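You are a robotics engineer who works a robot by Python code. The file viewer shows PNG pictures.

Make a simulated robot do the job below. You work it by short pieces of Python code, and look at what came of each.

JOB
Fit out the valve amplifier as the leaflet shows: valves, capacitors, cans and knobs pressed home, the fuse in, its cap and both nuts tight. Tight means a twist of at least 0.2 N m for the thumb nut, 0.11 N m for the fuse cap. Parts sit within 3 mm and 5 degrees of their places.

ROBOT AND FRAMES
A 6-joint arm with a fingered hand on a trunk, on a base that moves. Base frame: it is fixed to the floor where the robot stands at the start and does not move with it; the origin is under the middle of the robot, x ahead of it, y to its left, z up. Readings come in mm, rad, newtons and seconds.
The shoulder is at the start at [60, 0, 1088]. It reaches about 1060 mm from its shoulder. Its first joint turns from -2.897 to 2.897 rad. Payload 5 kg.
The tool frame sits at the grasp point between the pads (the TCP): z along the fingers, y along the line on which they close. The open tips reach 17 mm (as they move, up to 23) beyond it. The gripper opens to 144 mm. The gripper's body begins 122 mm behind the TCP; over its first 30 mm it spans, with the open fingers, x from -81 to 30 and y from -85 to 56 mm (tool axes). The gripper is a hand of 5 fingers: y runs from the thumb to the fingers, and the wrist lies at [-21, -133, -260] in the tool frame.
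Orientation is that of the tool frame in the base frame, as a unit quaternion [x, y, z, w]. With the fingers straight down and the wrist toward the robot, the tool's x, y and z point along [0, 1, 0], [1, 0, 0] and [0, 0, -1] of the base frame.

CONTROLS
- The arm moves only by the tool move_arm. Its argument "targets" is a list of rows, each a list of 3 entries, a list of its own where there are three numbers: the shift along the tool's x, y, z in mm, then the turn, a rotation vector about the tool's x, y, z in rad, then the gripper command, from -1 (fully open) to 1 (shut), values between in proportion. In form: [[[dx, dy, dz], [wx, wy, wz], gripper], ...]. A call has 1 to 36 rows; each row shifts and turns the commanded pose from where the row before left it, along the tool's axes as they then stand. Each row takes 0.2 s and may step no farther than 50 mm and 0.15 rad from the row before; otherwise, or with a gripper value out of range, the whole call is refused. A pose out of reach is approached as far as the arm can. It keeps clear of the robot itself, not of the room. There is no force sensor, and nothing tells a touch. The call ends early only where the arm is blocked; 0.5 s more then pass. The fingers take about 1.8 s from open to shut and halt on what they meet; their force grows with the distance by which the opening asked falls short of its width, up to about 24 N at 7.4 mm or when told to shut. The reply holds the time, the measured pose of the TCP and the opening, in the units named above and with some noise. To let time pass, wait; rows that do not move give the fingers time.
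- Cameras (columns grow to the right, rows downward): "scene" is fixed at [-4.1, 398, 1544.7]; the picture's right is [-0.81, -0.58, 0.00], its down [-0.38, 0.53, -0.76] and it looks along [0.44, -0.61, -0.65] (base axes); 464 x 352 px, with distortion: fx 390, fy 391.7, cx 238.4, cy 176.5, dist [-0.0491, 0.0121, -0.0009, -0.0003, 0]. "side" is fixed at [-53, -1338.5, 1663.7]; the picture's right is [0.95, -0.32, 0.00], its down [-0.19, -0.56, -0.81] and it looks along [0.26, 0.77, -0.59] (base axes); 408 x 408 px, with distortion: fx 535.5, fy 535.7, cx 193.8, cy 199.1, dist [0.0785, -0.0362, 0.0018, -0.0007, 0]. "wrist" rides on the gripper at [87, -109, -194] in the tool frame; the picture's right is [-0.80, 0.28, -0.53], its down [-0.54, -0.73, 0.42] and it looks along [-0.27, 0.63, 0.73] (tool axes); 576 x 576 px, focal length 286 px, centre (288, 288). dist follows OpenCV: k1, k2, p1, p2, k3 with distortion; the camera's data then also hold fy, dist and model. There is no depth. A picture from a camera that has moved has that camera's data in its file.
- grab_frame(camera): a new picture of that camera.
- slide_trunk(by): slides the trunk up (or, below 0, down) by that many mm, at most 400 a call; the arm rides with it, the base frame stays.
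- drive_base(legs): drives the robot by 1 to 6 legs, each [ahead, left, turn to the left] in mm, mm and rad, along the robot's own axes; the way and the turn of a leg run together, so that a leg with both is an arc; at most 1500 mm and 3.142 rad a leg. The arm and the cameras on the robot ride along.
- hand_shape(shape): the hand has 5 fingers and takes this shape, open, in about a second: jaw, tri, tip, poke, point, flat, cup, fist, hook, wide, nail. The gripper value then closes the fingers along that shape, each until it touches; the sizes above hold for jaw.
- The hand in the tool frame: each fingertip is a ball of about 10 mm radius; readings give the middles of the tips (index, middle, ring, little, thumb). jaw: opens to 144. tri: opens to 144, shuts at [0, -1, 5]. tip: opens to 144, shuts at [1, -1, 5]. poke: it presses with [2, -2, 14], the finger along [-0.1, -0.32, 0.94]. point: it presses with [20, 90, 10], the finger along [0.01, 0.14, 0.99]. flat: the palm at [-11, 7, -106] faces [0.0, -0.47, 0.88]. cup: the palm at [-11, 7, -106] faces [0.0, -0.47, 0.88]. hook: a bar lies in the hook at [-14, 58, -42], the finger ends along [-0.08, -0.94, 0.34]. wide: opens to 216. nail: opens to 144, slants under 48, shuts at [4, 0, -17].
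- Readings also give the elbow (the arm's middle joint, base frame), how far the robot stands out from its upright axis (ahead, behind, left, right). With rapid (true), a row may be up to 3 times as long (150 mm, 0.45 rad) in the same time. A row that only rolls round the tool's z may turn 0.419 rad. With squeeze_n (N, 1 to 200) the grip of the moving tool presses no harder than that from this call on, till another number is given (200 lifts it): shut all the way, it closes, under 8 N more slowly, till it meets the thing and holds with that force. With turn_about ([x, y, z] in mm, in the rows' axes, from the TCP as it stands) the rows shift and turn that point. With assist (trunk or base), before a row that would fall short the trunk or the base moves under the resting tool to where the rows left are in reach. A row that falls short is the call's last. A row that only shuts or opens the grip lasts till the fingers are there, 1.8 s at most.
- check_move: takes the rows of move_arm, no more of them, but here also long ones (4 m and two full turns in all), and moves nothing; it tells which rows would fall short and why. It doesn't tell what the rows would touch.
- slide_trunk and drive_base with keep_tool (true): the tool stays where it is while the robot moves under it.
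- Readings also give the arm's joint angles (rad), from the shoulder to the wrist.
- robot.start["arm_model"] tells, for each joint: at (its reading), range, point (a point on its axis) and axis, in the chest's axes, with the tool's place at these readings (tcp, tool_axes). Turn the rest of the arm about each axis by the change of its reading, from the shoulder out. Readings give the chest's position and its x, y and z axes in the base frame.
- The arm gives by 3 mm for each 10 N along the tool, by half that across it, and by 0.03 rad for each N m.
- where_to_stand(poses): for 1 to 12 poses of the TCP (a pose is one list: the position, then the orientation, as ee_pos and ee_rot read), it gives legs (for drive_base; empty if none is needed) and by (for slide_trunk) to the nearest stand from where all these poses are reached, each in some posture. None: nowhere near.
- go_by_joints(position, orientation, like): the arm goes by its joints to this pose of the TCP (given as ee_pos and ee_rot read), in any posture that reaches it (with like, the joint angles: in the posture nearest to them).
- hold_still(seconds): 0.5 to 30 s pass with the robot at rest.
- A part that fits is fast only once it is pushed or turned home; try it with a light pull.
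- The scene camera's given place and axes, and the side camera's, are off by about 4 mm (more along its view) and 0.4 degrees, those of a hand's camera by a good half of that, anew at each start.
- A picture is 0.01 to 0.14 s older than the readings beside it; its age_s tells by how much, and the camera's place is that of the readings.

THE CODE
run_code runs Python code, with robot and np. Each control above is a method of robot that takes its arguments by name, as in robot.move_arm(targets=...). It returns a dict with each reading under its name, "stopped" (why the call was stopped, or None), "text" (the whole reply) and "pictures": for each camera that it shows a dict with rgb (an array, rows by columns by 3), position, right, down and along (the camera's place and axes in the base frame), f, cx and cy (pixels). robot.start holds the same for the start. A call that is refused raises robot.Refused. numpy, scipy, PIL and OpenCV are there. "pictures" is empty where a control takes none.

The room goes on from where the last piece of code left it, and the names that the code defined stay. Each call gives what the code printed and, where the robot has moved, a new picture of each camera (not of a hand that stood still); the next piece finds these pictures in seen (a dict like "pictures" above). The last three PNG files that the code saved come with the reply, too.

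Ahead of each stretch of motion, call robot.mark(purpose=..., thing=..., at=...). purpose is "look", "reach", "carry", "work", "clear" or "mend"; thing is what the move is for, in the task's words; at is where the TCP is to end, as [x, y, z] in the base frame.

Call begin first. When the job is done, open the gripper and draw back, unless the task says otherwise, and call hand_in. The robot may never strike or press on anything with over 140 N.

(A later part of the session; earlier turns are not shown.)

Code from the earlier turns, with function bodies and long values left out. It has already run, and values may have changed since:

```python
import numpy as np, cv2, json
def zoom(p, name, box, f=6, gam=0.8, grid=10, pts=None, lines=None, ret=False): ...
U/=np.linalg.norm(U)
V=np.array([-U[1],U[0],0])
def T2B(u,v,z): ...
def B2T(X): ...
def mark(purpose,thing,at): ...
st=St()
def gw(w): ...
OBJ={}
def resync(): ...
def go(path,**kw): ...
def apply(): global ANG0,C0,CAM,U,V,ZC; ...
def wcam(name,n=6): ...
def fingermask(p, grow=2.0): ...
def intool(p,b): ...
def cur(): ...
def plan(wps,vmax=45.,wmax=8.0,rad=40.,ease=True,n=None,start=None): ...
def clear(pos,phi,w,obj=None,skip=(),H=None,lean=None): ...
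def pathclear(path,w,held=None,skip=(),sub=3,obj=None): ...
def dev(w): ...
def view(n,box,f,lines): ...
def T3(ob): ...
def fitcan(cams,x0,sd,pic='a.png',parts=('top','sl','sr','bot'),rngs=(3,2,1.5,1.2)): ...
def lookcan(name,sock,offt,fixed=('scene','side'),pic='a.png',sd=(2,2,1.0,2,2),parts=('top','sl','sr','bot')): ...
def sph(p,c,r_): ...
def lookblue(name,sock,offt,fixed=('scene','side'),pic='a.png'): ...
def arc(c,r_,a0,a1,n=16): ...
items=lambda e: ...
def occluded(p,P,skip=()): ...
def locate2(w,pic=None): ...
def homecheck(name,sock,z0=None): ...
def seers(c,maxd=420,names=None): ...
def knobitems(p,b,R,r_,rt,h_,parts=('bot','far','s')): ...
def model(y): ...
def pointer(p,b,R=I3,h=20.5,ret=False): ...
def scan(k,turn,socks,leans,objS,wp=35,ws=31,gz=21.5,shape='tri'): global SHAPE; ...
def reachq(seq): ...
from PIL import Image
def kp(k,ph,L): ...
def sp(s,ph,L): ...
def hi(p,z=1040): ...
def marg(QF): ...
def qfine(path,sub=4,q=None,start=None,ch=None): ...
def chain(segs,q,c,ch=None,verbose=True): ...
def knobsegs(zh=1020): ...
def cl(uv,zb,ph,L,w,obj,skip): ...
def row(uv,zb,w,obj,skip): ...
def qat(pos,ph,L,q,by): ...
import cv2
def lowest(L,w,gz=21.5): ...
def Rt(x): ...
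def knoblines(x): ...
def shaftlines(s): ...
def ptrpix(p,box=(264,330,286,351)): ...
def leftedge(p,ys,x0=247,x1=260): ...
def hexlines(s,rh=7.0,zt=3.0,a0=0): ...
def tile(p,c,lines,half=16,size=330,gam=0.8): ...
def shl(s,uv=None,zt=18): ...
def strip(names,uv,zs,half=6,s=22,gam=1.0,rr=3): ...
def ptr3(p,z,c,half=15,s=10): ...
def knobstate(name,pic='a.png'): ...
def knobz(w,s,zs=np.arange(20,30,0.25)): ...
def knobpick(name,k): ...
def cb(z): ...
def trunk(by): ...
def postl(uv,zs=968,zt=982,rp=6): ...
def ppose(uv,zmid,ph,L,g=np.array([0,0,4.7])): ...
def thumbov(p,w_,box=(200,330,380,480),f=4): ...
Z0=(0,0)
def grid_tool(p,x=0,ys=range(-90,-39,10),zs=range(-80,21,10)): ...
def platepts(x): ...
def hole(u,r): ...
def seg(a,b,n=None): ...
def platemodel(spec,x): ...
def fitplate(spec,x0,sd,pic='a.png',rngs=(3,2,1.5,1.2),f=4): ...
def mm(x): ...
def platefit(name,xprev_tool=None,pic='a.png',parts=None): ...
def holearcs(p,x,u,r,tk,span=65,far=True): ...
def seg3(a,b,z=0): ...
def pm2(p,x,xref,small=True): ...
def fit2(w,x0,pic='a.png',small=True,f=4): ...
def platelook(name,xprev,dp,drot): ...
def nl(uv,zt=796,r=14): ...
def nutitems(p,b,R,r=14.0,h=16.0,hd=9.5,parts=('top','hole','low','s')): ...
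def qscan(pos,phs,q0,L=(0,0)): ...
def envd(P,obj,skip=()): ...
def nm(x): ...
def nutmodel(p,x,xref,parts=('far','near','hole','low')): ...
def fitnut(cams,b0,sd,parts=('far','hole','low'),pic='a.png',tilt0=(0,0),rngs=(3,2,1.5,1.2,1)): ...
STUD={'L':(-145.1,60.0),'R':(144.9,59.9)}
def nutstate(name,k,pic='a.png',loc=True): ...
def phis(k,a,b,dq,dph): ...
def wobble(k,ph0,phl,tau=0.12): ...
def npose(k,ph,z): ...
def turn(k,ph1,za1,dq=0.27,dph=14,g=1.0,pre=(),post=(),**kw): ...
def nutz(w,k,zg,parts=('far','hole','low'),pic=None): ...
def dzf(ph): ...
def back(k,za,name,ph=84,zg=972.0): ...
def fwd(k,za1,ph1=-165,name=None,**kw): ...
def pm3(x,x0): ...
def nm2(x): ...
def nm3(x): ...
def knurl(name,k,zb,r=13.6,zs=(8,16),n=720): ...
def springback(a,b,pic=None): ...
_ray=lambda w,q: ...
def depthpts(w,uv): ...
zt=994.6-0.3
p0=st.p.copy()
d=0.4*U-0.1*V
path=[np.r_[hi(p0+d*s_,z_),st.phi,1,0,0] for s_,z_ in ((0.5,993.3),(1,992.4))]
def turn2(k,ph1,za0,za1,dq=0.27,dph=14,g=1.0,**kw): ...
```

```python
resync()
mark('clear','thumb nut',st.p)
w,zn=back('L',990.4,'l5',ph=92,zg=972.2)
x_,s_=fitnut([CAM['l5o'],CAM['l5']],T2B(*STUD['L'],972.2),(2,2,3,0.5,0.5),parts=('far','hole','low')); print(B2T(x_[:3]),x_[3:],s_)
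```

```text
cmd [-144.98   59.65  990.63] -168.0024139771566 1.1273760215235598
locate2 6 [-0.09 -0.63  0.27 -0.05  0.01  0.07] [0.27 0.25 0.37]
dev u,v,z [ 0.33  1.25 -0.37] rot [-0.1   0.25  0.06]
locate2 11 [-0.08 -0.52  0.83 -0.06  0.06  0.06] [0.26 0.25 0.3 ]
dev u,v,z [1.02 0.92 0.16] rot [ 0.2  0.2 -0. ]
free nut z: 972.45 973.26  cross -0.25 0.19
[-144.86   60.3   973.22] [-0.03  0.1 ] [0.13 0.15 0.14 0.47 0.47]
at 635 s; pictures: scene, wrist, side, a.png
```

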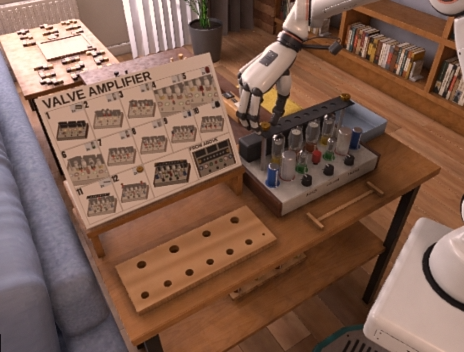

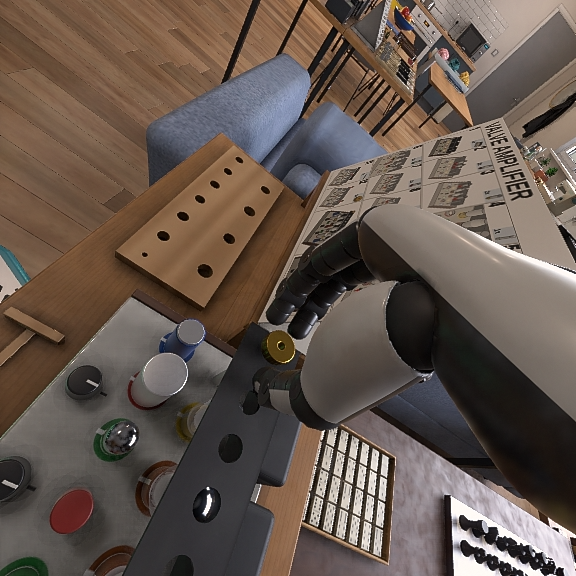

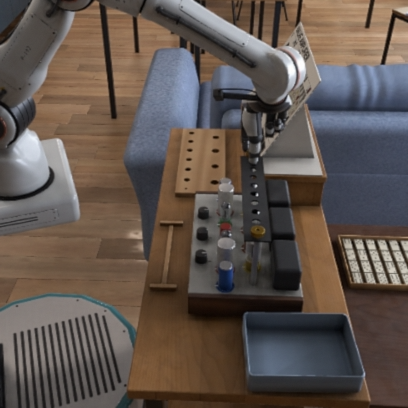

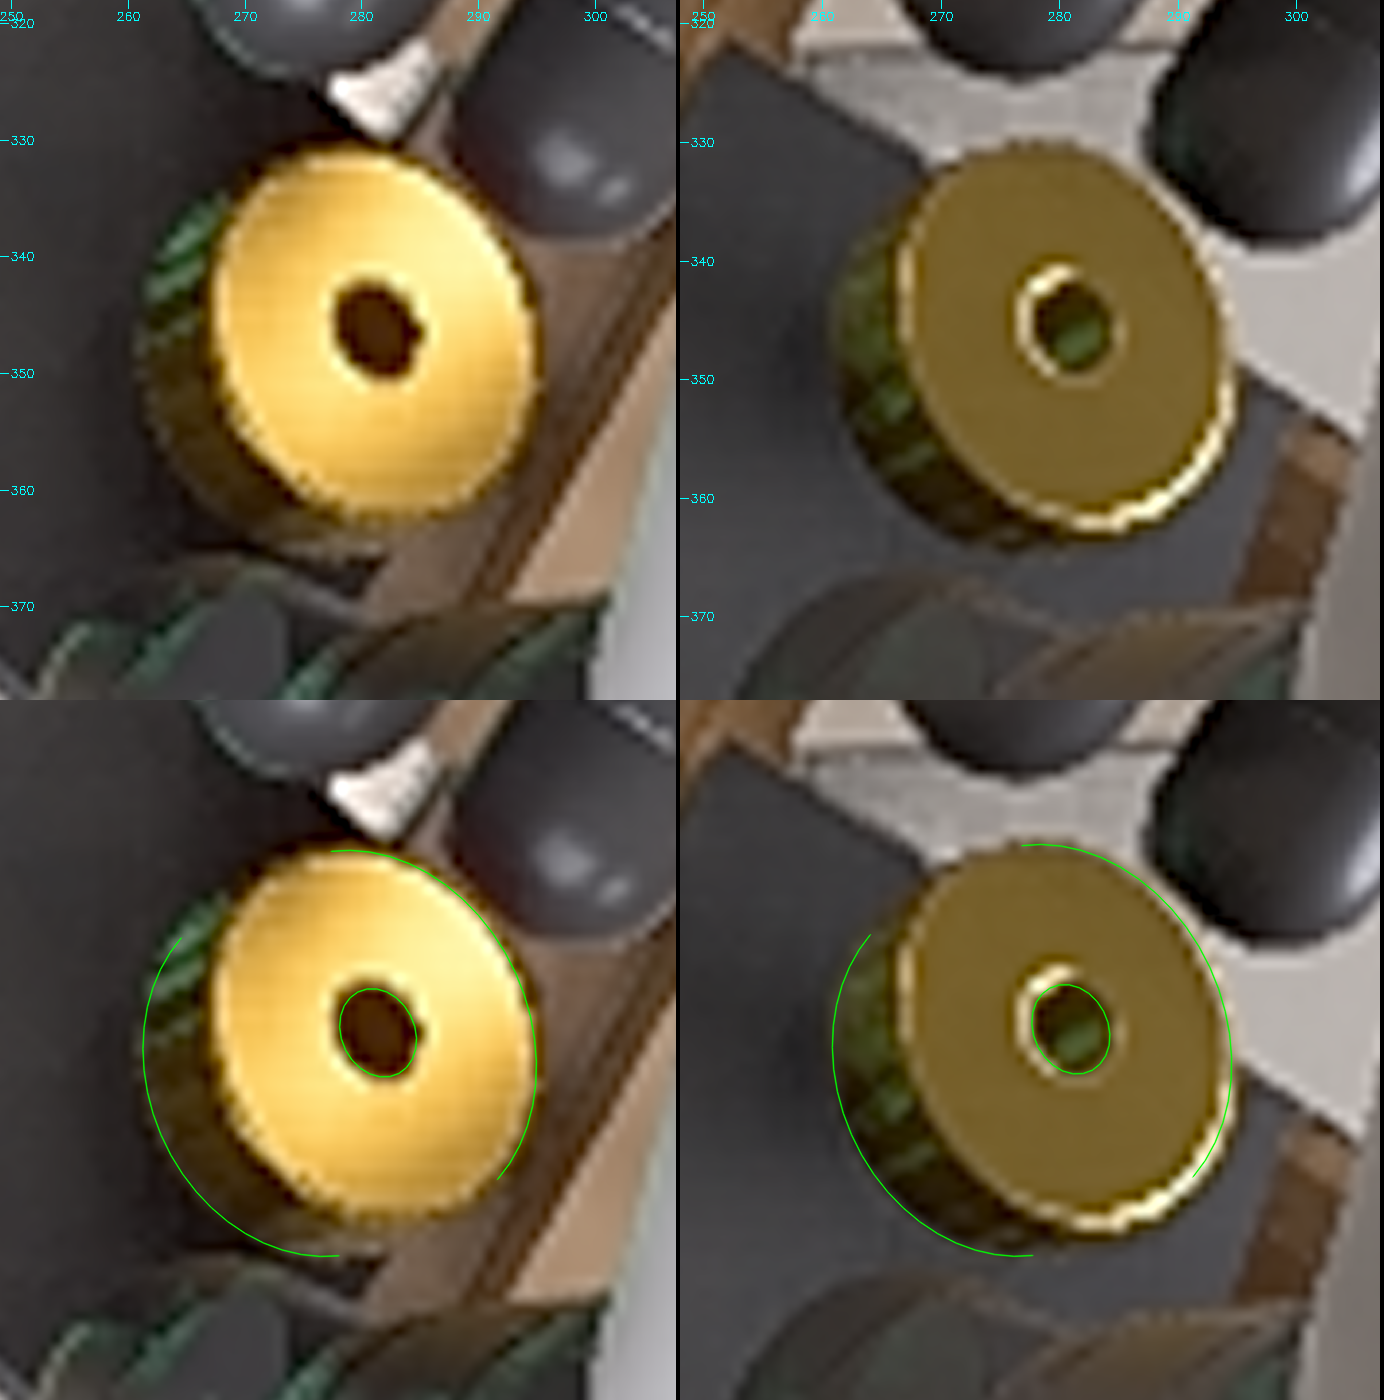

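```python
DEVM=np.array([0.45,0.9])
resync()
w=fwd('L',989.9,ph1=-168,name='l6')
mark('clear','thumb nut',st.p)
w,zn=back('L',990.0,'l7',ph=92,zg=972.2)
x_,s_=fitnut([CAM['l7o'],CAM['l7']],T2B(*STUD['L'],972.2),(2,2,3,0.5,0.5),parts=('far','hole','low'),pic=None); print(B2T(x_[:3]),x_[3:])
```

```text
cmd [-144.96   58.95  990.11] 92.00489673011208 0.8711048597670015
t 642.9 stopped None T [-145.65   59.22  990.4 ] phi -168.0 err [-0.42 -0.06  0.47] [-0.16  0.01 -0.43] w 17.0 
  tips [[12.6, 16.3, 5.2], [-13.3, 16.9, 4.9], [-0.6, -20.2, 3.8]] q [0.192, 0.843, 0.0, 1.004, -1.026, 2.527, 2.108]
locate2 6 [ 0.32 -1.29 -0.58 -0.02 -0.02  0.05] [0.27 0.25 0.37]
dev u,v,z [ 1.37  1.49 -0.25] rot [-0.09  0.01 -0.36]
locate2 4 [ 0.6  -1.34 -0.85 -0.04 -0.02  0.05] [0.27 0.25 0.37]
dev u,v,z [1.4  0.87 0.14] rot [ 0.01 -0.11  0.01]
locate2 11 [ 0.41 -0.84  0.4  -0.05  0.04 -0.06] [0.26 0.25 0.3 ]
dev u,v,z [1.52 1.48 0.68] rot [ 0.05 -0.17  0.01]
free nut z: 971.70 972.71  cross -0.14 0.30
[-144.89   60.38  972.49] [-0.05  0.16]
at 650 s; pictures: scene, wrist, side
```

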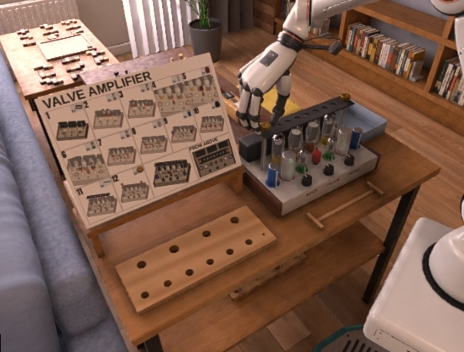

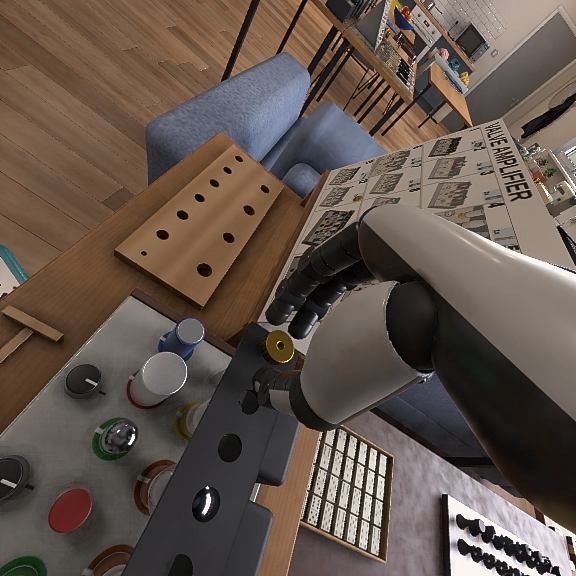

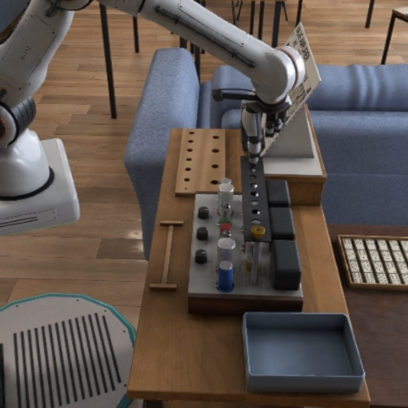

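```python
DEVM=np.array([0.7,1.1])
def cycle(n,za1,zab,zg,ph=92):
    resync()
    w=fwd('L',za1,ph1=-168,name='l%d'%n)
    mark('clear','thumb nut',st.p)
    w,zn=back('L',zab,'l%d'%(n+1),ph=ph,zg=zg)
    x_,s_=fitnut([CAM['l%do'%(n+1)],CAM['l%d'%(n+1)]],T2B(*STUD['L'],zg),(2,2,3,0.5,0.5),parts=('far','hole','low'),pic=None); print('two views',B2T(x_[:3]),x_[3:])
cycle(8,989.3,989.4,971.6)
```

```text
cmd [-144.64   58.98  990.75] 92.02610450501084 1.3837984622382464
t 656.8 stopped None T [-145.4    59.96  989.3 ] phi -168.0 err [ 0.27 -0.87 -0.03] [-0.62  0.38  0.15] w 15.3 
  tips [[13.6, 16.3, 6.1], [-12.5, 15.9, 4.5], [-0.1, -20.5, 3.9]] q [0.187, 0.841, 0.0, 1.009, -1.031, 2.522, 2.114]
locate2 6 [ 0.6  -0.41 -0.18 -0.01 -0.02  0.09] [0.27 0.25 0.37]
dev u,v,z [ 0.19  1.37 -0.49] rot [-0.6   0.3   0.18]
locate2 6 [-0.28 -1.76 -0.99 -0.01 -0.01  0.06] [0.27 0.25 0.37]
dev u,v,z [ 1.94  1.01 -0.41] rot [-0.16  0.16  0.22]
locate2 11 [ 0.13 -0.98 -0.02 -0.03  0.04 -0.16] [0.26 0.25 0.3 ]
dev u,v,z [1.6  0.63 0.06] rot [ 0.15 -0.16 -0.09]
free nut z: 971.00 971.78  cross -0.26 -0.13
two views [-145.01   60.13  971.53] [-0.13  0.16]
at 665 s; pictures: scene, wrist, side
```

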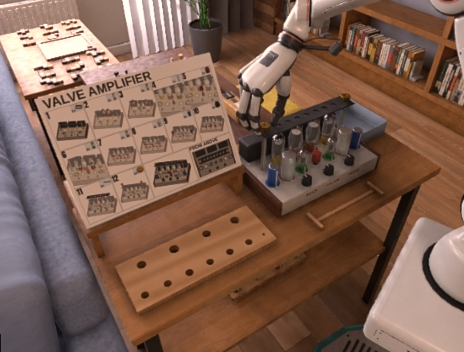

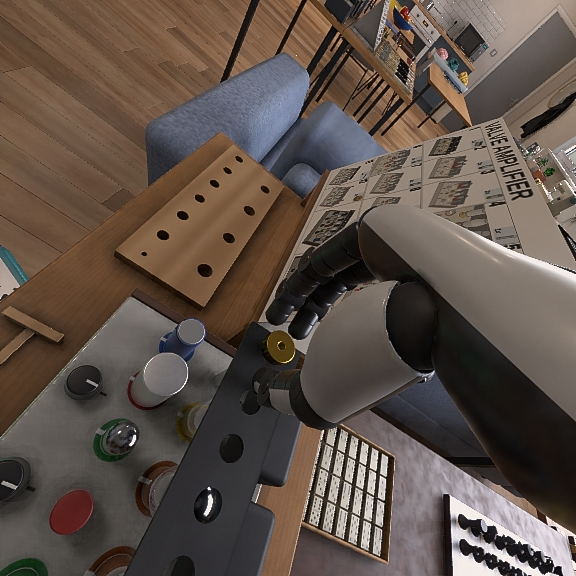

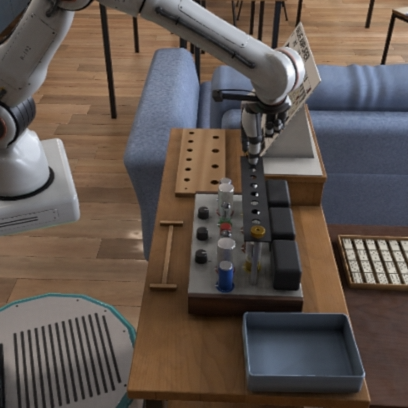

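```python
DEVM=np.array([0.9,1.1])
cycle(10,988.7,989.0,970.8)
```

```text
cmd [-144.34   58.92  989.17] 92.03134537583384 0.870494799588414
t 672.1 stopped None T [-145.25   59.59  988.6 ] phi -168.0 err [-0.2  -1.06 -0.13] [-0.31  0.19 -0.43] w 16.0 
  tips [[13.7, 14.7, 5.9], [-12.5, 16.6, 4.5], [0.0, -20.2, 3.8]] q [0.19, 0.84, 0.0, 1.011, -1.018, 2.513, 2.121]
locate2 6 [ 0.82 -1.   -0.5  -0.04 -0.02  0.06] [0.26 0.25 0.37]
dev u,v,z [ 1.85  1.86 -1.  ] rot [-0.32  0.07 -0.26]
locate2 6 [ 1.18 -1.28  0.1  -0.08 -0.02  0.02] [0.27 0.24 0.37]
dev u,v,z [ 1.22  0.77 -0.33] rot [ 0.12 -0.06  0.13]
locate2 11 [ 0.53 -0.73  0.45 -0.07  0.04  0.08] [0.26 0.25 0.3 ]
dev u,v,z [0.68 0.59 0.03] rot [-0.05 -0.36  0.43]
free nut z: 970.16 971.29  cross -0.12 0.09
two views [-145.02   60.33  970.8 ] [-0.22  0.22]
at 678 s; pictures: scene, wrist, side
```

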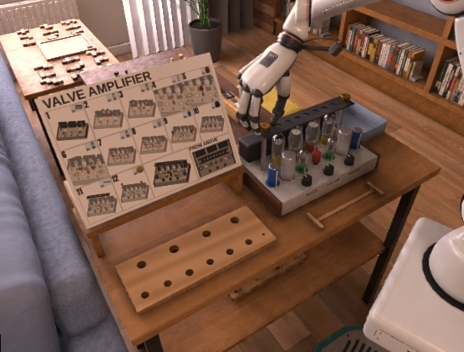

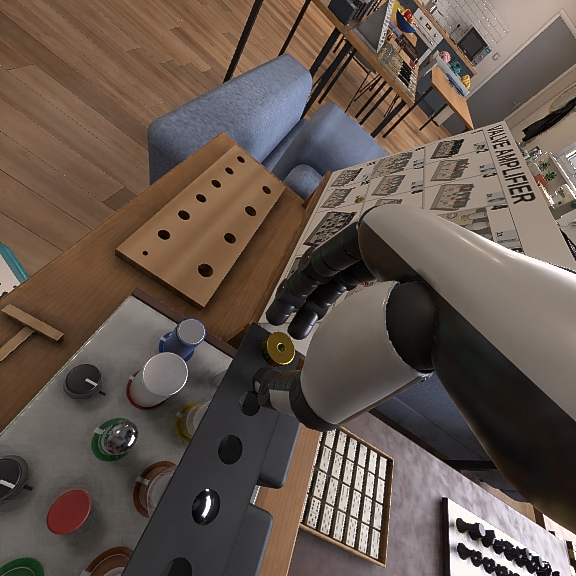

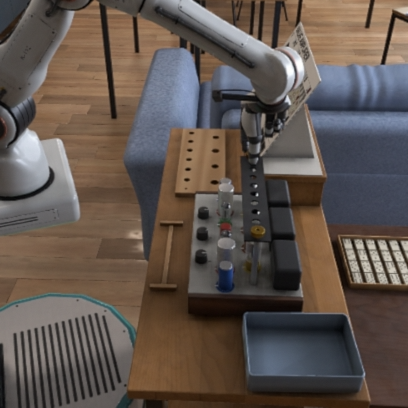

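```python
cycle(12,988.4,988.7,970.0)
```

```text
cmd [-144.56   58.78  988.8 ] 92.03374411540437 0.9592873612971289
t 685.4 stopped None T [-144.86   59.96  988.3 ] phi -168.0 err [-0.   -1.56 -0.13] [ 0.    0.   -0.01] w 15.8 
  tips [[13.5, 16.1, 6.0], [-12.9, 16.5, 5.3], [-0.4, -21.8, 3.1]] q [0.19, 0.836, 0.0, 1.016, -1.014, 2.508, 2.119]
locate2 6 [-0.07 -0.95 -0.38 -0.03  0.    0.12] [0.27 0.25 0.37]
dev u,v,z [1.36 1.46 0.21] rot [-0.   -0.01  0.15]
locate2 6 [-0.21 -1.01 -0.34 -0.04  0.    0.08] [0.27 0.25 0.37]
dev u,v,z [1.38 1.07 0.41] rot [-0.04  0.03  0.06]
locate2 11 [-0.64 -1.12  0.55 -0.05  0.05 -0.07] [0.26 0.25 0.3 ]
dev u,v,z [0.32 0.96 0.79] rot [-0.08 -0.42  0.27]
free nut z: 969.47 970.56  cross -0.25 0.03
two views [-144.85   60.33  970.29] [-0.19  0.21]
at 692 s; pictures: scene, wrist, side
```

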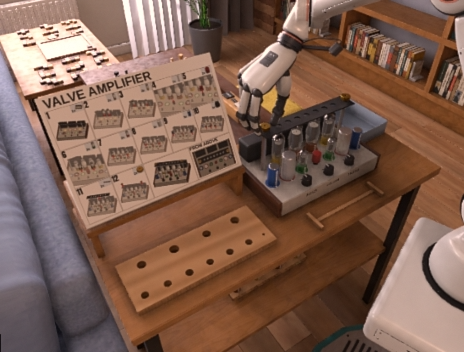

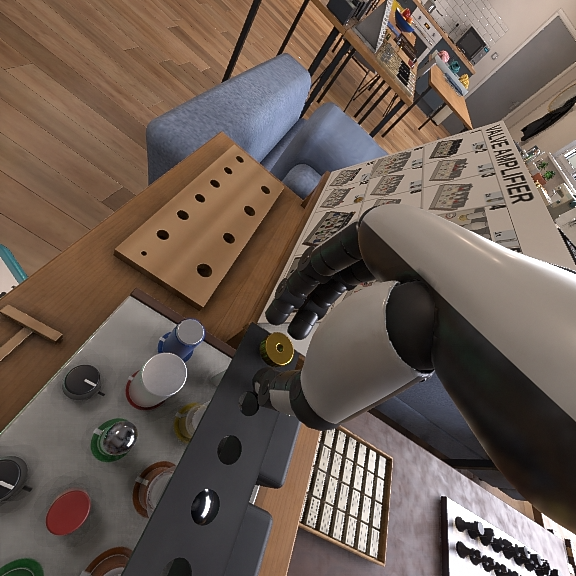

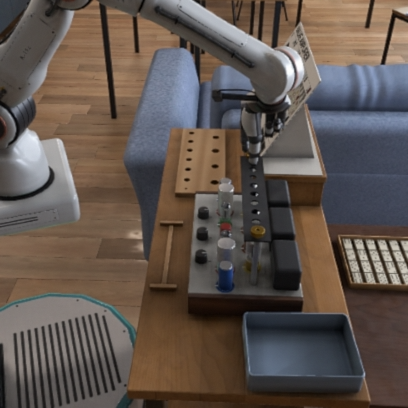

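```python
resync()
w=fwd('L',988.1,ph1=-100,name='l14')
```

```text
cmd [-145.55   58.93  988.7 ] 92.0301756474131 0.8729797134215005
t 698.0 stopped None T [-145.43   60.6   988.4 ] phi -100.0 err [ 1.26 -1.72  0.94] [-0.03 -0.11 -0.35] w 15.9 
  tips [[12.6, 14.4, 6.0], [-11.9, 16.4, 5.7], [0.9, -21.3, 3.6]] q [0.01, 0.538, 0.0, 1.508, -1.101, 1.78, 1.714]
locate2 5 [ 0.48 -0.78 -0.06 -0.   -0.    0.05] [0.28 0.23 0.34]
dev u,v,z [1.23 2.07 0.94] rot [-0.02 -0.13 -0.25]
at 698 s; pictures: scene, wrist, side
```

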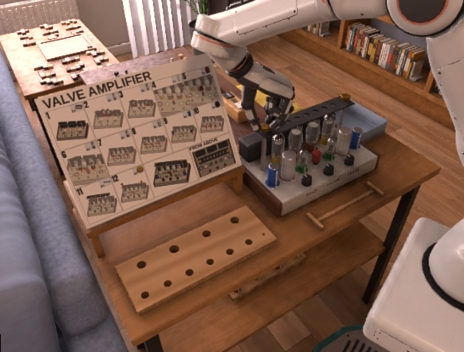

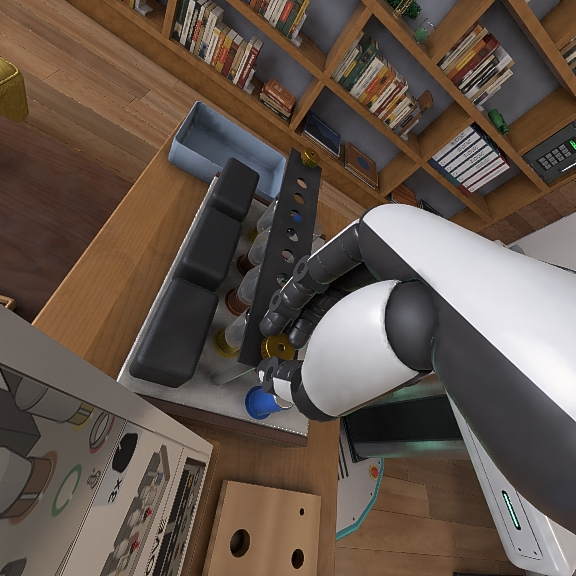

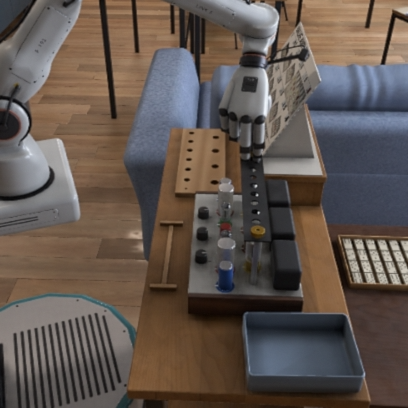

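```python
resync()
mark('work','thumb nut',npose('L',-168,988.0))
turn('L',-168,988.0,dph=12)
w=wcam('l15'); locate2(w); dev(w); fingermask(w)
Image.fromarray(np.hstack([zoom(CAM[n_],None,(225,295,335,405),f=8,gam=0.6,grid=0,ret=True) for n_ in ('l14','l15')])).save('a.png')
```

```text
cmd [-145.77   58.54  988.08] -99.99684920452596 1.0187758145222574
t 699.8 stopped None T [-144.51   59.88  988.3 ] phi -168.0 err [-0.2  -1.86  0.27] [-0.31  0.19  0.15] w 15.4 
  tips [[13.3, 13.4, 5.0], [-11.8, 18.9, 6.3], [-4.6, -20.3, 3.2]] q [0.188, 0.843, 0.0, 1.007, -1.028, 2.519, 2.107]
locate2 6 [-0.42 -1.06 -0.08 -0.05  0.02  0.07] [0.27 0.24 0.37]
dev u,v,z [ 2.54  1.85 -0.08] rot [-0.35  0.19  0.26]
at 700 s; pictures: scene, wrist, side, a.png
```

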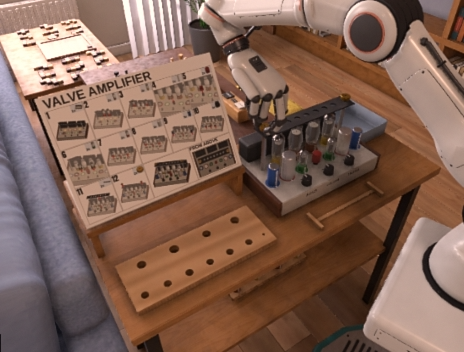

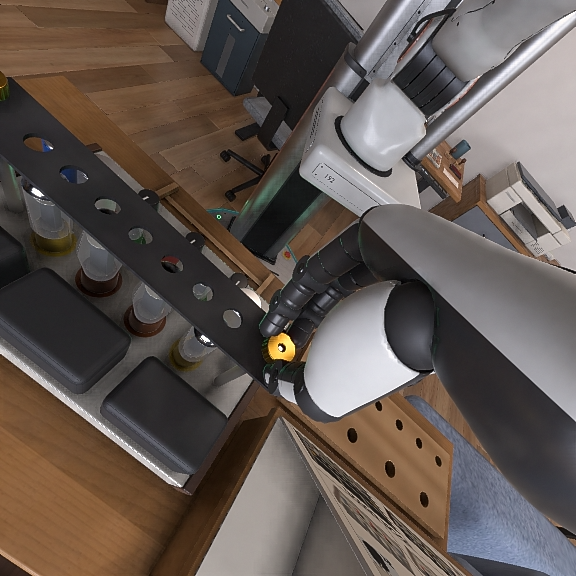

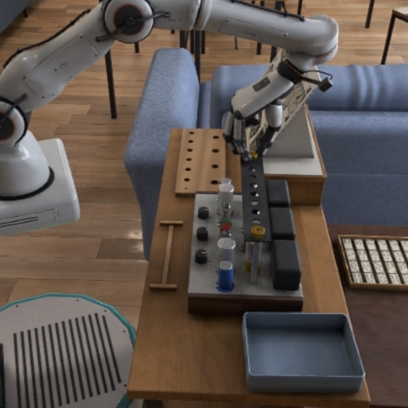

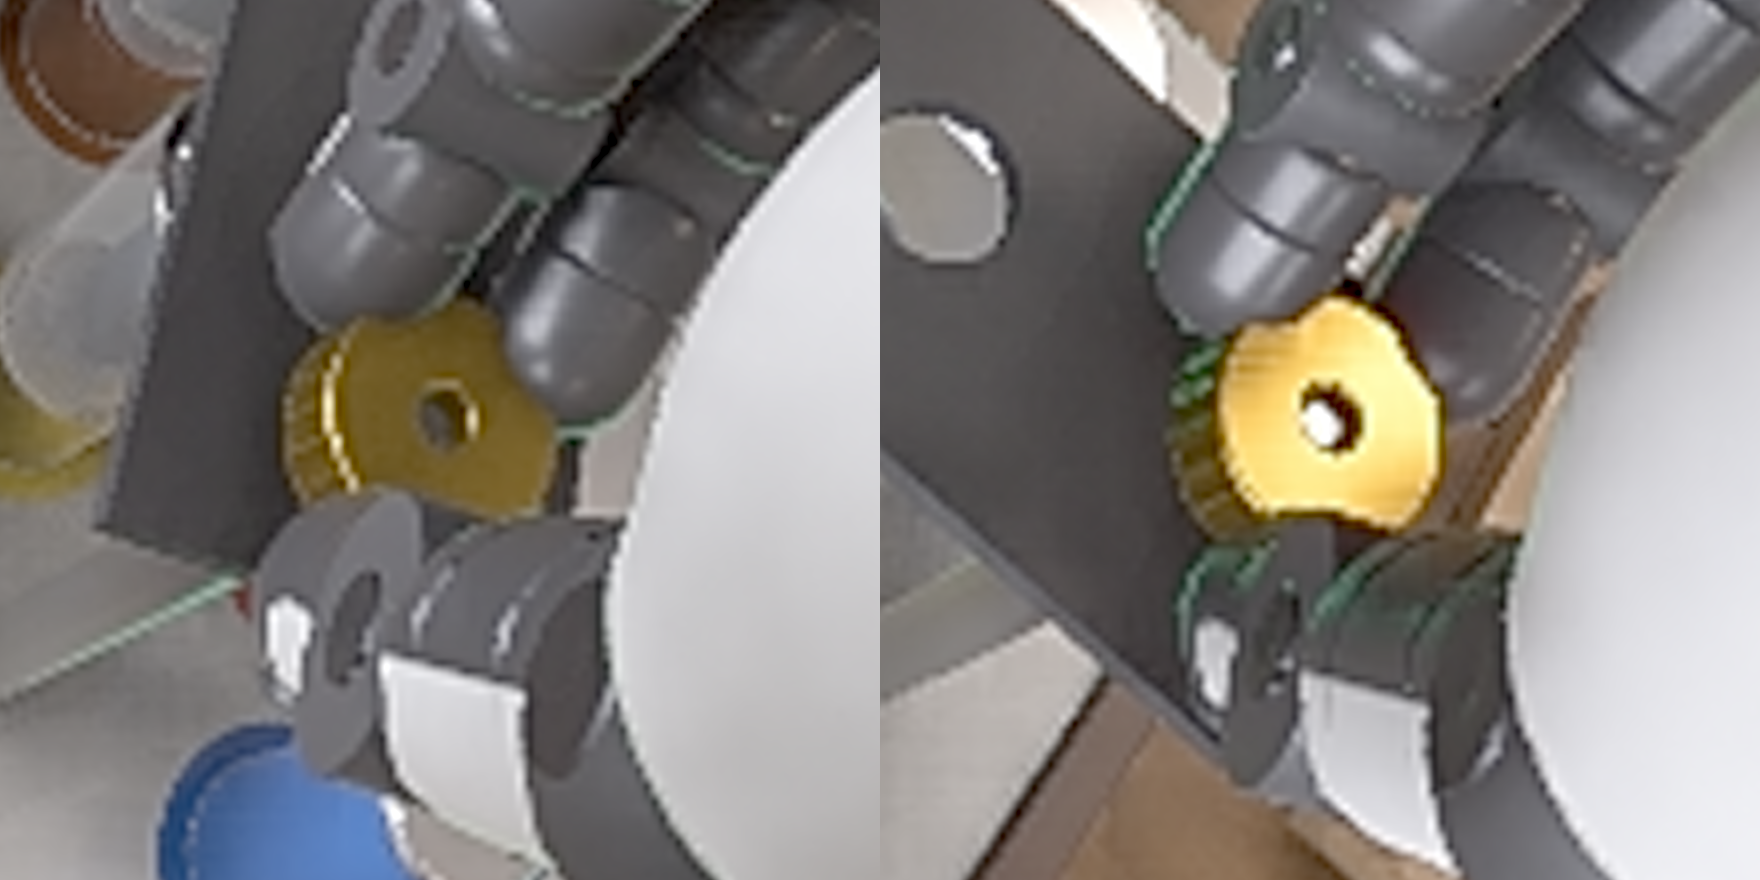

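```python
resync()
mark('clear','thumb nut',st.p)
DEVM=np.array([1.0,1.3])
w,zn=back('L',987.3,'l16',ph=-45,zg=969.4)
springback('l15','l16o')
x_,s_=fitnut([CAM['l16o'],CAM['l16']],T2B(*STUD['L'],969.4),(2,2,3,0.5,0.5),parts=('far','hole','low'),pic=None); print('two views',B2T(x_[:3]),x_[3:],'in tool',intool(w,x_[:3]))
```

```text
cmd [-146.66   59.41  988.12] -167.9922354632779 1.187669976427287
locate2 6 [-0.02 -1.44 -0.34 -0.04 -0.    0.09] [0.27 0.24 0.37]
dev u,v,z [1.05 1.31 0.05] rot [-0.03  0.13 -0.02]
locate2 4 [ 0.7  -0.22  0.54 -0.04 -0.02 -0.01] [0.29 0.29 0.55]
dev u,v,z [0.04 0.9  0.89] rot [-0.03  0.01  0.01]
free nut z: 968.94 969.79  cross -0.13 0.06
l15 l16o 791 [185 211 395] shift uvz [-14.02  -1.31  -1.83] rot [-0.01  0.1  -0.05] sd [0.2  0.55 0.15 0.01 0.01 0.01] med 2.14
two views [-144.77   60.09  969.38] [-0.16  0.16] in tool [-0.36  1.81 17.92]
at 704 s; pictures: scene, wrist, side
```

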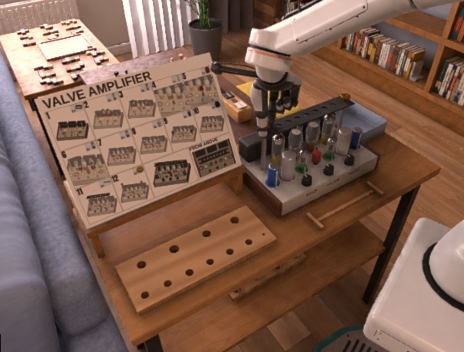

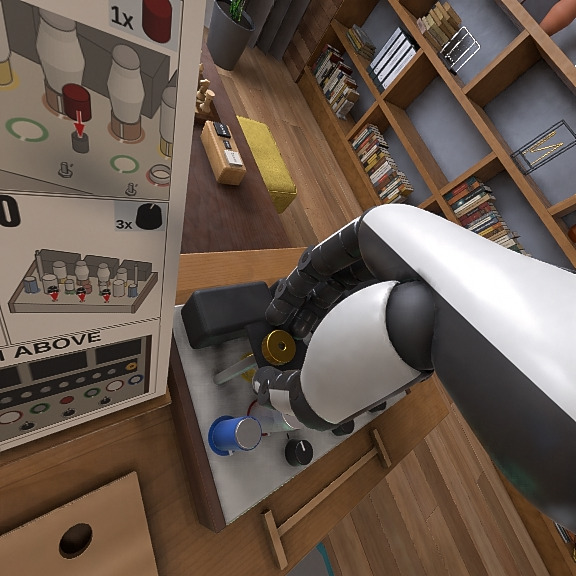

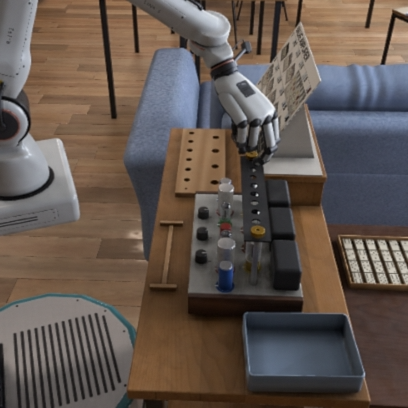

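```python
resync(); DEVM=np.array([0.6,1.0])
mark('work','thumb nut',npose('L',-95,987.2))
go([np.r_[st.p,st.phi,1.0,0,0]],quiet=True,squeeze_n=24)
w=wcam('l17'); locate2(w); dev(w); print(st.r['fingertips'])
turn('L',-95,987.2,dph=7)
w=wcam('l18'); locate2(w); dev(w); fingermask(w)
Image.fromarray(np.hstack([zoom(CAM[n_],None,(225,295,335,405),f=8,gam=0.6,grid=0,ret=True) for n_ in ('l17','l18')])).save('a.png')
```

```text
cmd [-146.19   58.31  985.9 ] -44.98292168172635 0.711893903958071
locate2 4 [ 0.41 -0.1   0.49 -0.04 -0.01 -0.04] [0.28 0.28 0.5 ]
dev u,v,z [0.04 0.63 1.37] rot [-0.13 -0.11 -0.03]
[[13.3, 16.8, 4.6], [-12.6, 17.4, 4.3], [-35.1, -9.6, -84.3], [-50.8, -11.0, -94.1], [0.1, -20.2, 3.9]]
t 708.8 stopped None T [-146.4   58.4  987.1] phi -95.0 err [-0.37  0.29  0.59] [-0.33  0.08  1.05] w 16.1 
  tips [[13.3, 16.8, 4.6], [-12.1, 17.5, 4.8], [-5.8, -19.5, 2.7]] q [0.002, 0.503, 0.0, 1.569, -1.105, 1.691, 1.693]
locate2 6 [ 1.34 -0.87 -0.72  0.03 -0.04  0.04] [0.28 0.22 0.35]
dev u,v,z [0.25 1.18 0.45] rot [-0.27 -0.02  1.04]
at 709 s; pictures: scene, wrist, side, a.png
```

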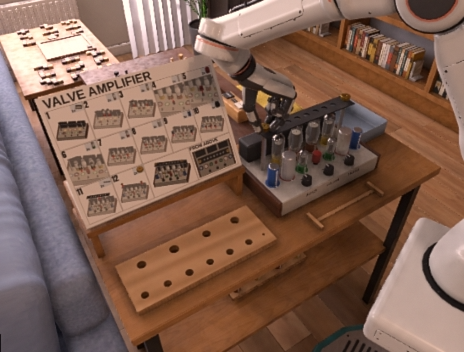

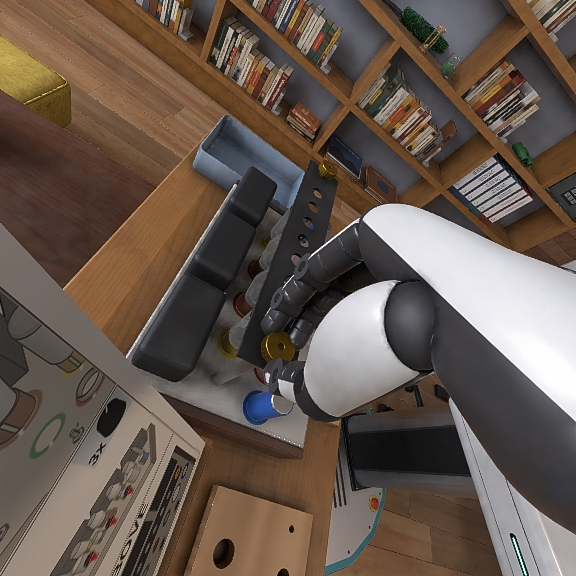

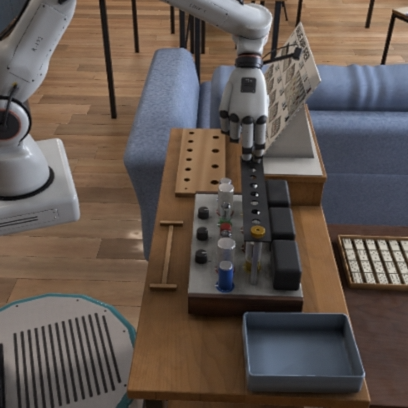

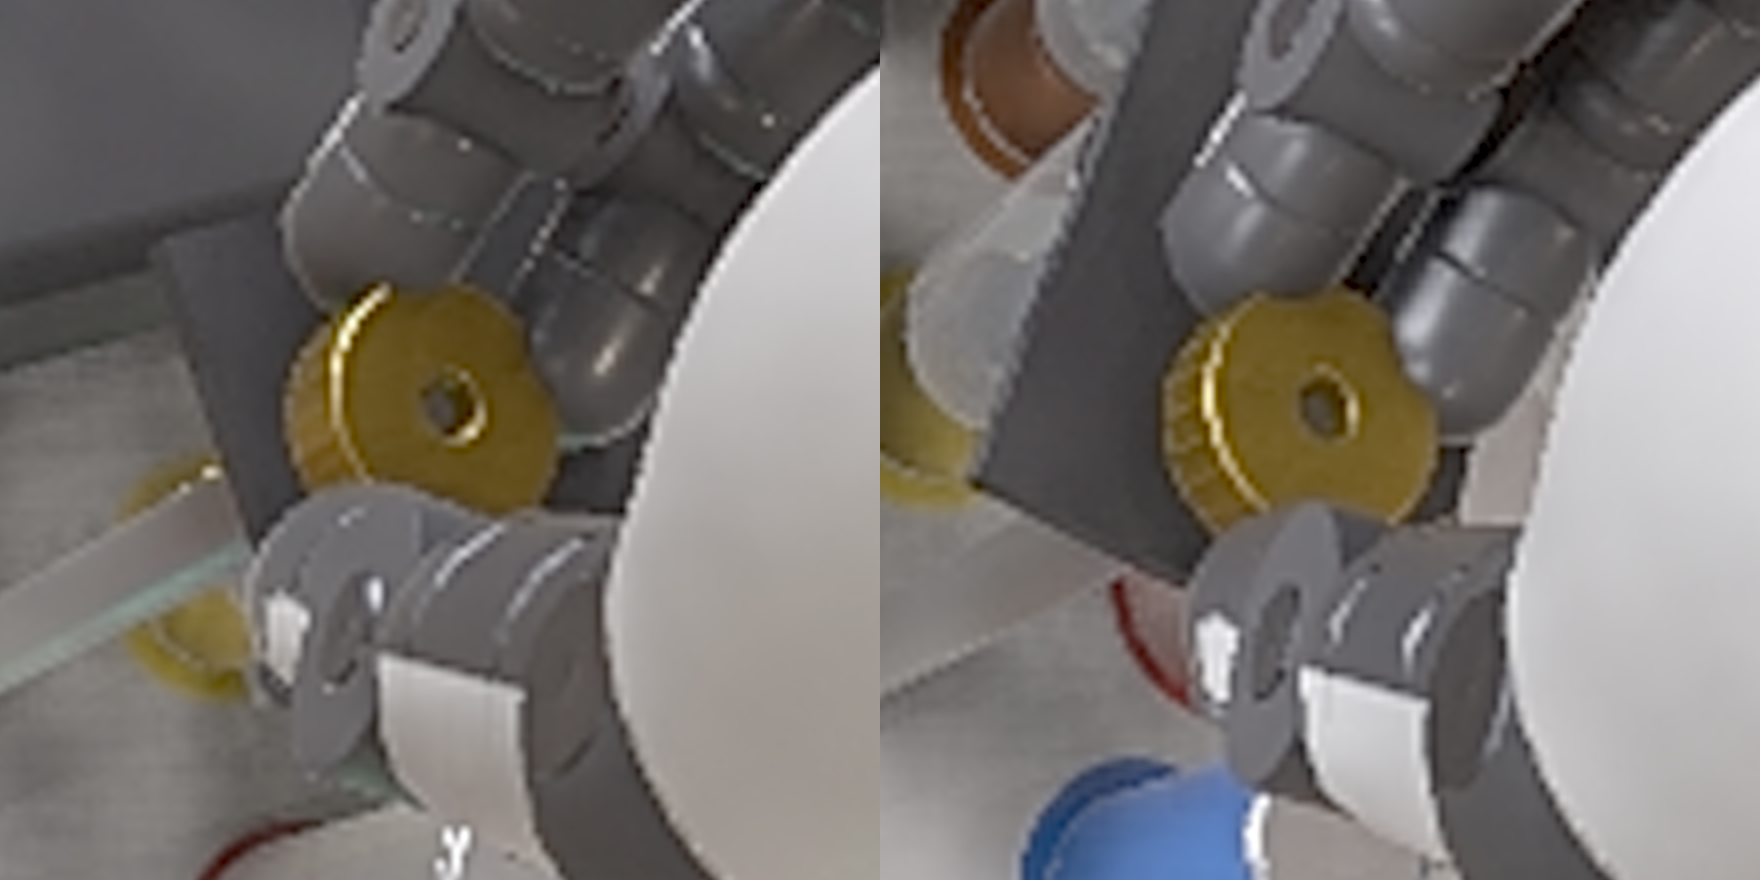

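```python
OBJ['nutL']=('nut',STUD['L'][0],STUD['L'][1],969.4)
resync()
c0=cur(); c0[4]=gw(36)
for end,phe in (((-110,-110,1090),-95),((-80,-100,1100),-110),((-130,-60,1120),-95),((-60,-130,1080),-120),((-100,-130,1070),-120)):
    wps=[(hi(st.p,1035),st.phi,gw(40),25,Z0),(T2B(*end),phe,-1,None,Z0)]
    path=plan(wps,start=c0)
    Q,QF=qfine(path)
    print(end,phe,len(path),[clear(x[:3],x[3],(1-x[4])*72,lean=Z0) for x in path],marg(QF),np.abs(np.diff(Q,axis=0)).max().round(2),Q[-1].round(2))
```

```text
cmd [-146.15   59.22  986.98] -95.00783730601427 1.2075635375180127
(-110, -110, 1090) -95 9 [(13.1, 'nutL'), (43.7, 'nutL'), (59.2, 'nutL'), (77.2, 'guard'), (96.5, 'guard'), (118.5, 'guard'), (142.1, 'guard'), (160.5, 'guard'), (169.2, 'guard')] (0.55, np.int64(3)) 0.09 [-0.05 -0.05  0.    2.02 -1.14  1.85  1.61]
(-80, -100, 1100) -110 9 [(13.1, 'nutL'), (43.2, 'nutL'), (56.8, 'nutL'), (73.1, 'nutL'), (91.1, 'nutL'), (110.1, 'nutL'), (129.4, 'nutL'), (143.9, 'nutL'), (150.7, 'nutL')] (0.66, np.int64(3)) 0.07 [ 0.06  0.03  0.    1.91 -1.15  1.99  1.65]
(-130, -60, 1120) -95 9 [(13.1, 'nutL'), (45.3, 'nutL'), (63.6, 'nutL'), (81.8, 'nutL'), (99.9, 'guard'), (117.9, 'guard'), (137.1, 'guard'), (151.9, 'guard'), (159.0, 'guard')] (0.76, np.int64(3)) 0.07 [-0.05  0.08  0.    1.8  -1.19  1.96  1.51]
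(-60, -130, 1080) -120 9 [(13.1, 'nutL'), (41.3, 'nutL'), (53.1, 'nutL'), (69.4, 'nutL'), (88.4, 'nutL'), (108.5, 'nutL'), (129.0, 'nutL'), (143.5, 'guard'), (150.2, 'guard')] (0.58, np.int64(3)) 0.08 [ 0.11  0.01  0.    1.98 -1.1   2.    1.77]
(-100, -130, 1070) -120 9 [(13.1, 'nutL'), (41.8, 'nutL'), (54.1, 'nutL'), (70.5, 'nutL'), (88.8, 'guard'), (106.1, 'guard'), (124.2, 'guard'), (137.9, 'guard'), (144.3, 'guard')] (0.6, np.int64(3)) 0.08 [ 0.02  0.05  0.    1.96 -1.07  2.02  1.84]
at 709 s; pictures: scene, wrist, side
```

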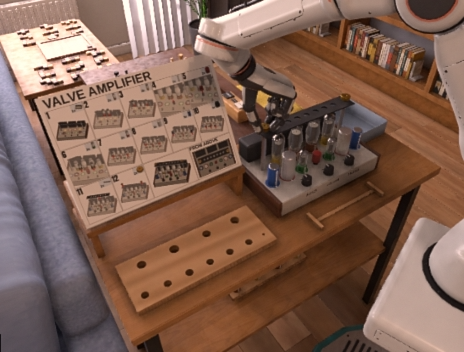

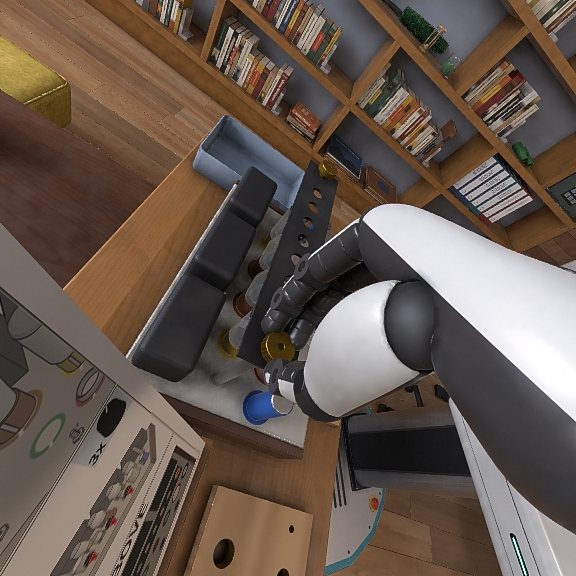

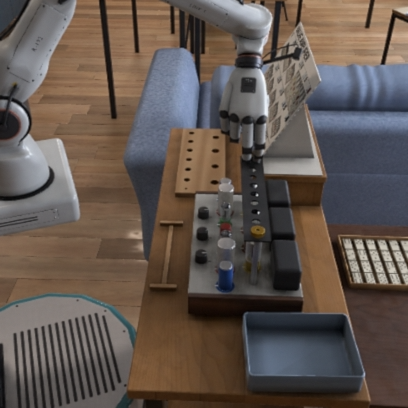

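```python
names=['t25','t22','t23','t26','r_t1','l17','l15','l18']
ims=[zoom(CAM[n_],None,(245,300,335,425),f=5,gam=0.7,grid=0,ret=True) for n_ in names]
for im,n_ in zip(ims,names):
    pass
ims=[cv2.putText(np.ascontiguousarray(im).astype(np.uint8),n_,(5,25),0,0.9,(0,255,0),2) for im,n_ in zip(ims,names)]
for im in ims:
    for x_ in range(0,450,50): im[::6,x_]=(255,0,0)
    for y_ in range(0,625,50): im[y_,::6]=(255,0,0)
Image.fromarray(np.vstack([np.hstack(ims[:4]),np.hstack(ims[4:])])).save('a.png')
def gimg(n_):
    g=cv2.cvtColor(np.asarray(CAM[n_]['rgb']).astype(np.uint8),cv2.COLOR_RGB2GRAY).astype(np.float32); g=np.log(g+10)
    g=cv2.resize(g,None,fx=8,fy=8,interpolation=cv2.INTER_CUBIC); g=cv2.GaussianBlur(g,(0,0),4)
    return np.hypot(cv2.Sobel(g,cv2.CV_32F,1,0),cv2.Sobel(g,cv2.CV_32F,0,1))
G={n_:gimg(n_) for n_ in names+['l14','t20','t18']}
for lab,(x0,y0,x1,y1) in (('thumb link',(274,374,298,398)),('thumb tip',(265,368,276,386))):
    T_=G['l18'][y0*8:y1*8,x0*8:x1*8]
    for n_ in G:
        S=G[n_][(y0-7)*8:(y1+7)*8,(x0-8)*8:(x1+5)*8]; m=cv2.matchTemplate(S,T_,cv2.TM_CCOEFF_NORMED); _,v,_,l=cv2.minMaxLoc(m)
        print(lab,n_,(l[0]/8-8,l[1]/8-7),round(v,2))
```

```text
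thumb link t25 (-2.875, -2.25) 0.48
thumb link t22 (-0.125, -0.375) 0.82
thumb link t23 (-2.25, -0.875) 0.68
thumb link t26 (0.25, -0.625) 0.83
thumb link r_t1 (-0.25, -1.125) 0.9
thumb link l17 (-3.25, -1.5) 0.53
thumb link l15 (0.0, 0.5) 0.83
thumb link l18 (0.0, 0.0) 1.0
thumb link l14 (-3.125, -1.25) 0.58
thumb link t20 (-2.125, -3.125) 0.58
thumb link t18 (-1.875, -1.0) 0.58
thumb tip t25 (-6.25, -1.25) 0.6
thumb tip t22 (-0.25, -0.75) 0.83
thumb tip t23 (-3.375, -1.375) 0.83
thumb tip t26 (0.0, 0.125) 0.78
thumb tip r_t1 (-0.5, -0.25) 0.72
thumb tip l17 (-6.375, -2.25) 0.76
thumb tip l15 (-0.125, 0.5) 0.88
thumb tip l18 (0.0, 0.0) 1.0
thumb tip l14 (-5.875, -1.75) 0.84
thumb tip t20 (-4.125, -3.0) 0.82
thumb tip t18 (-4.25, -0.75) 0.82
at 709 s; pictures: a.png
```

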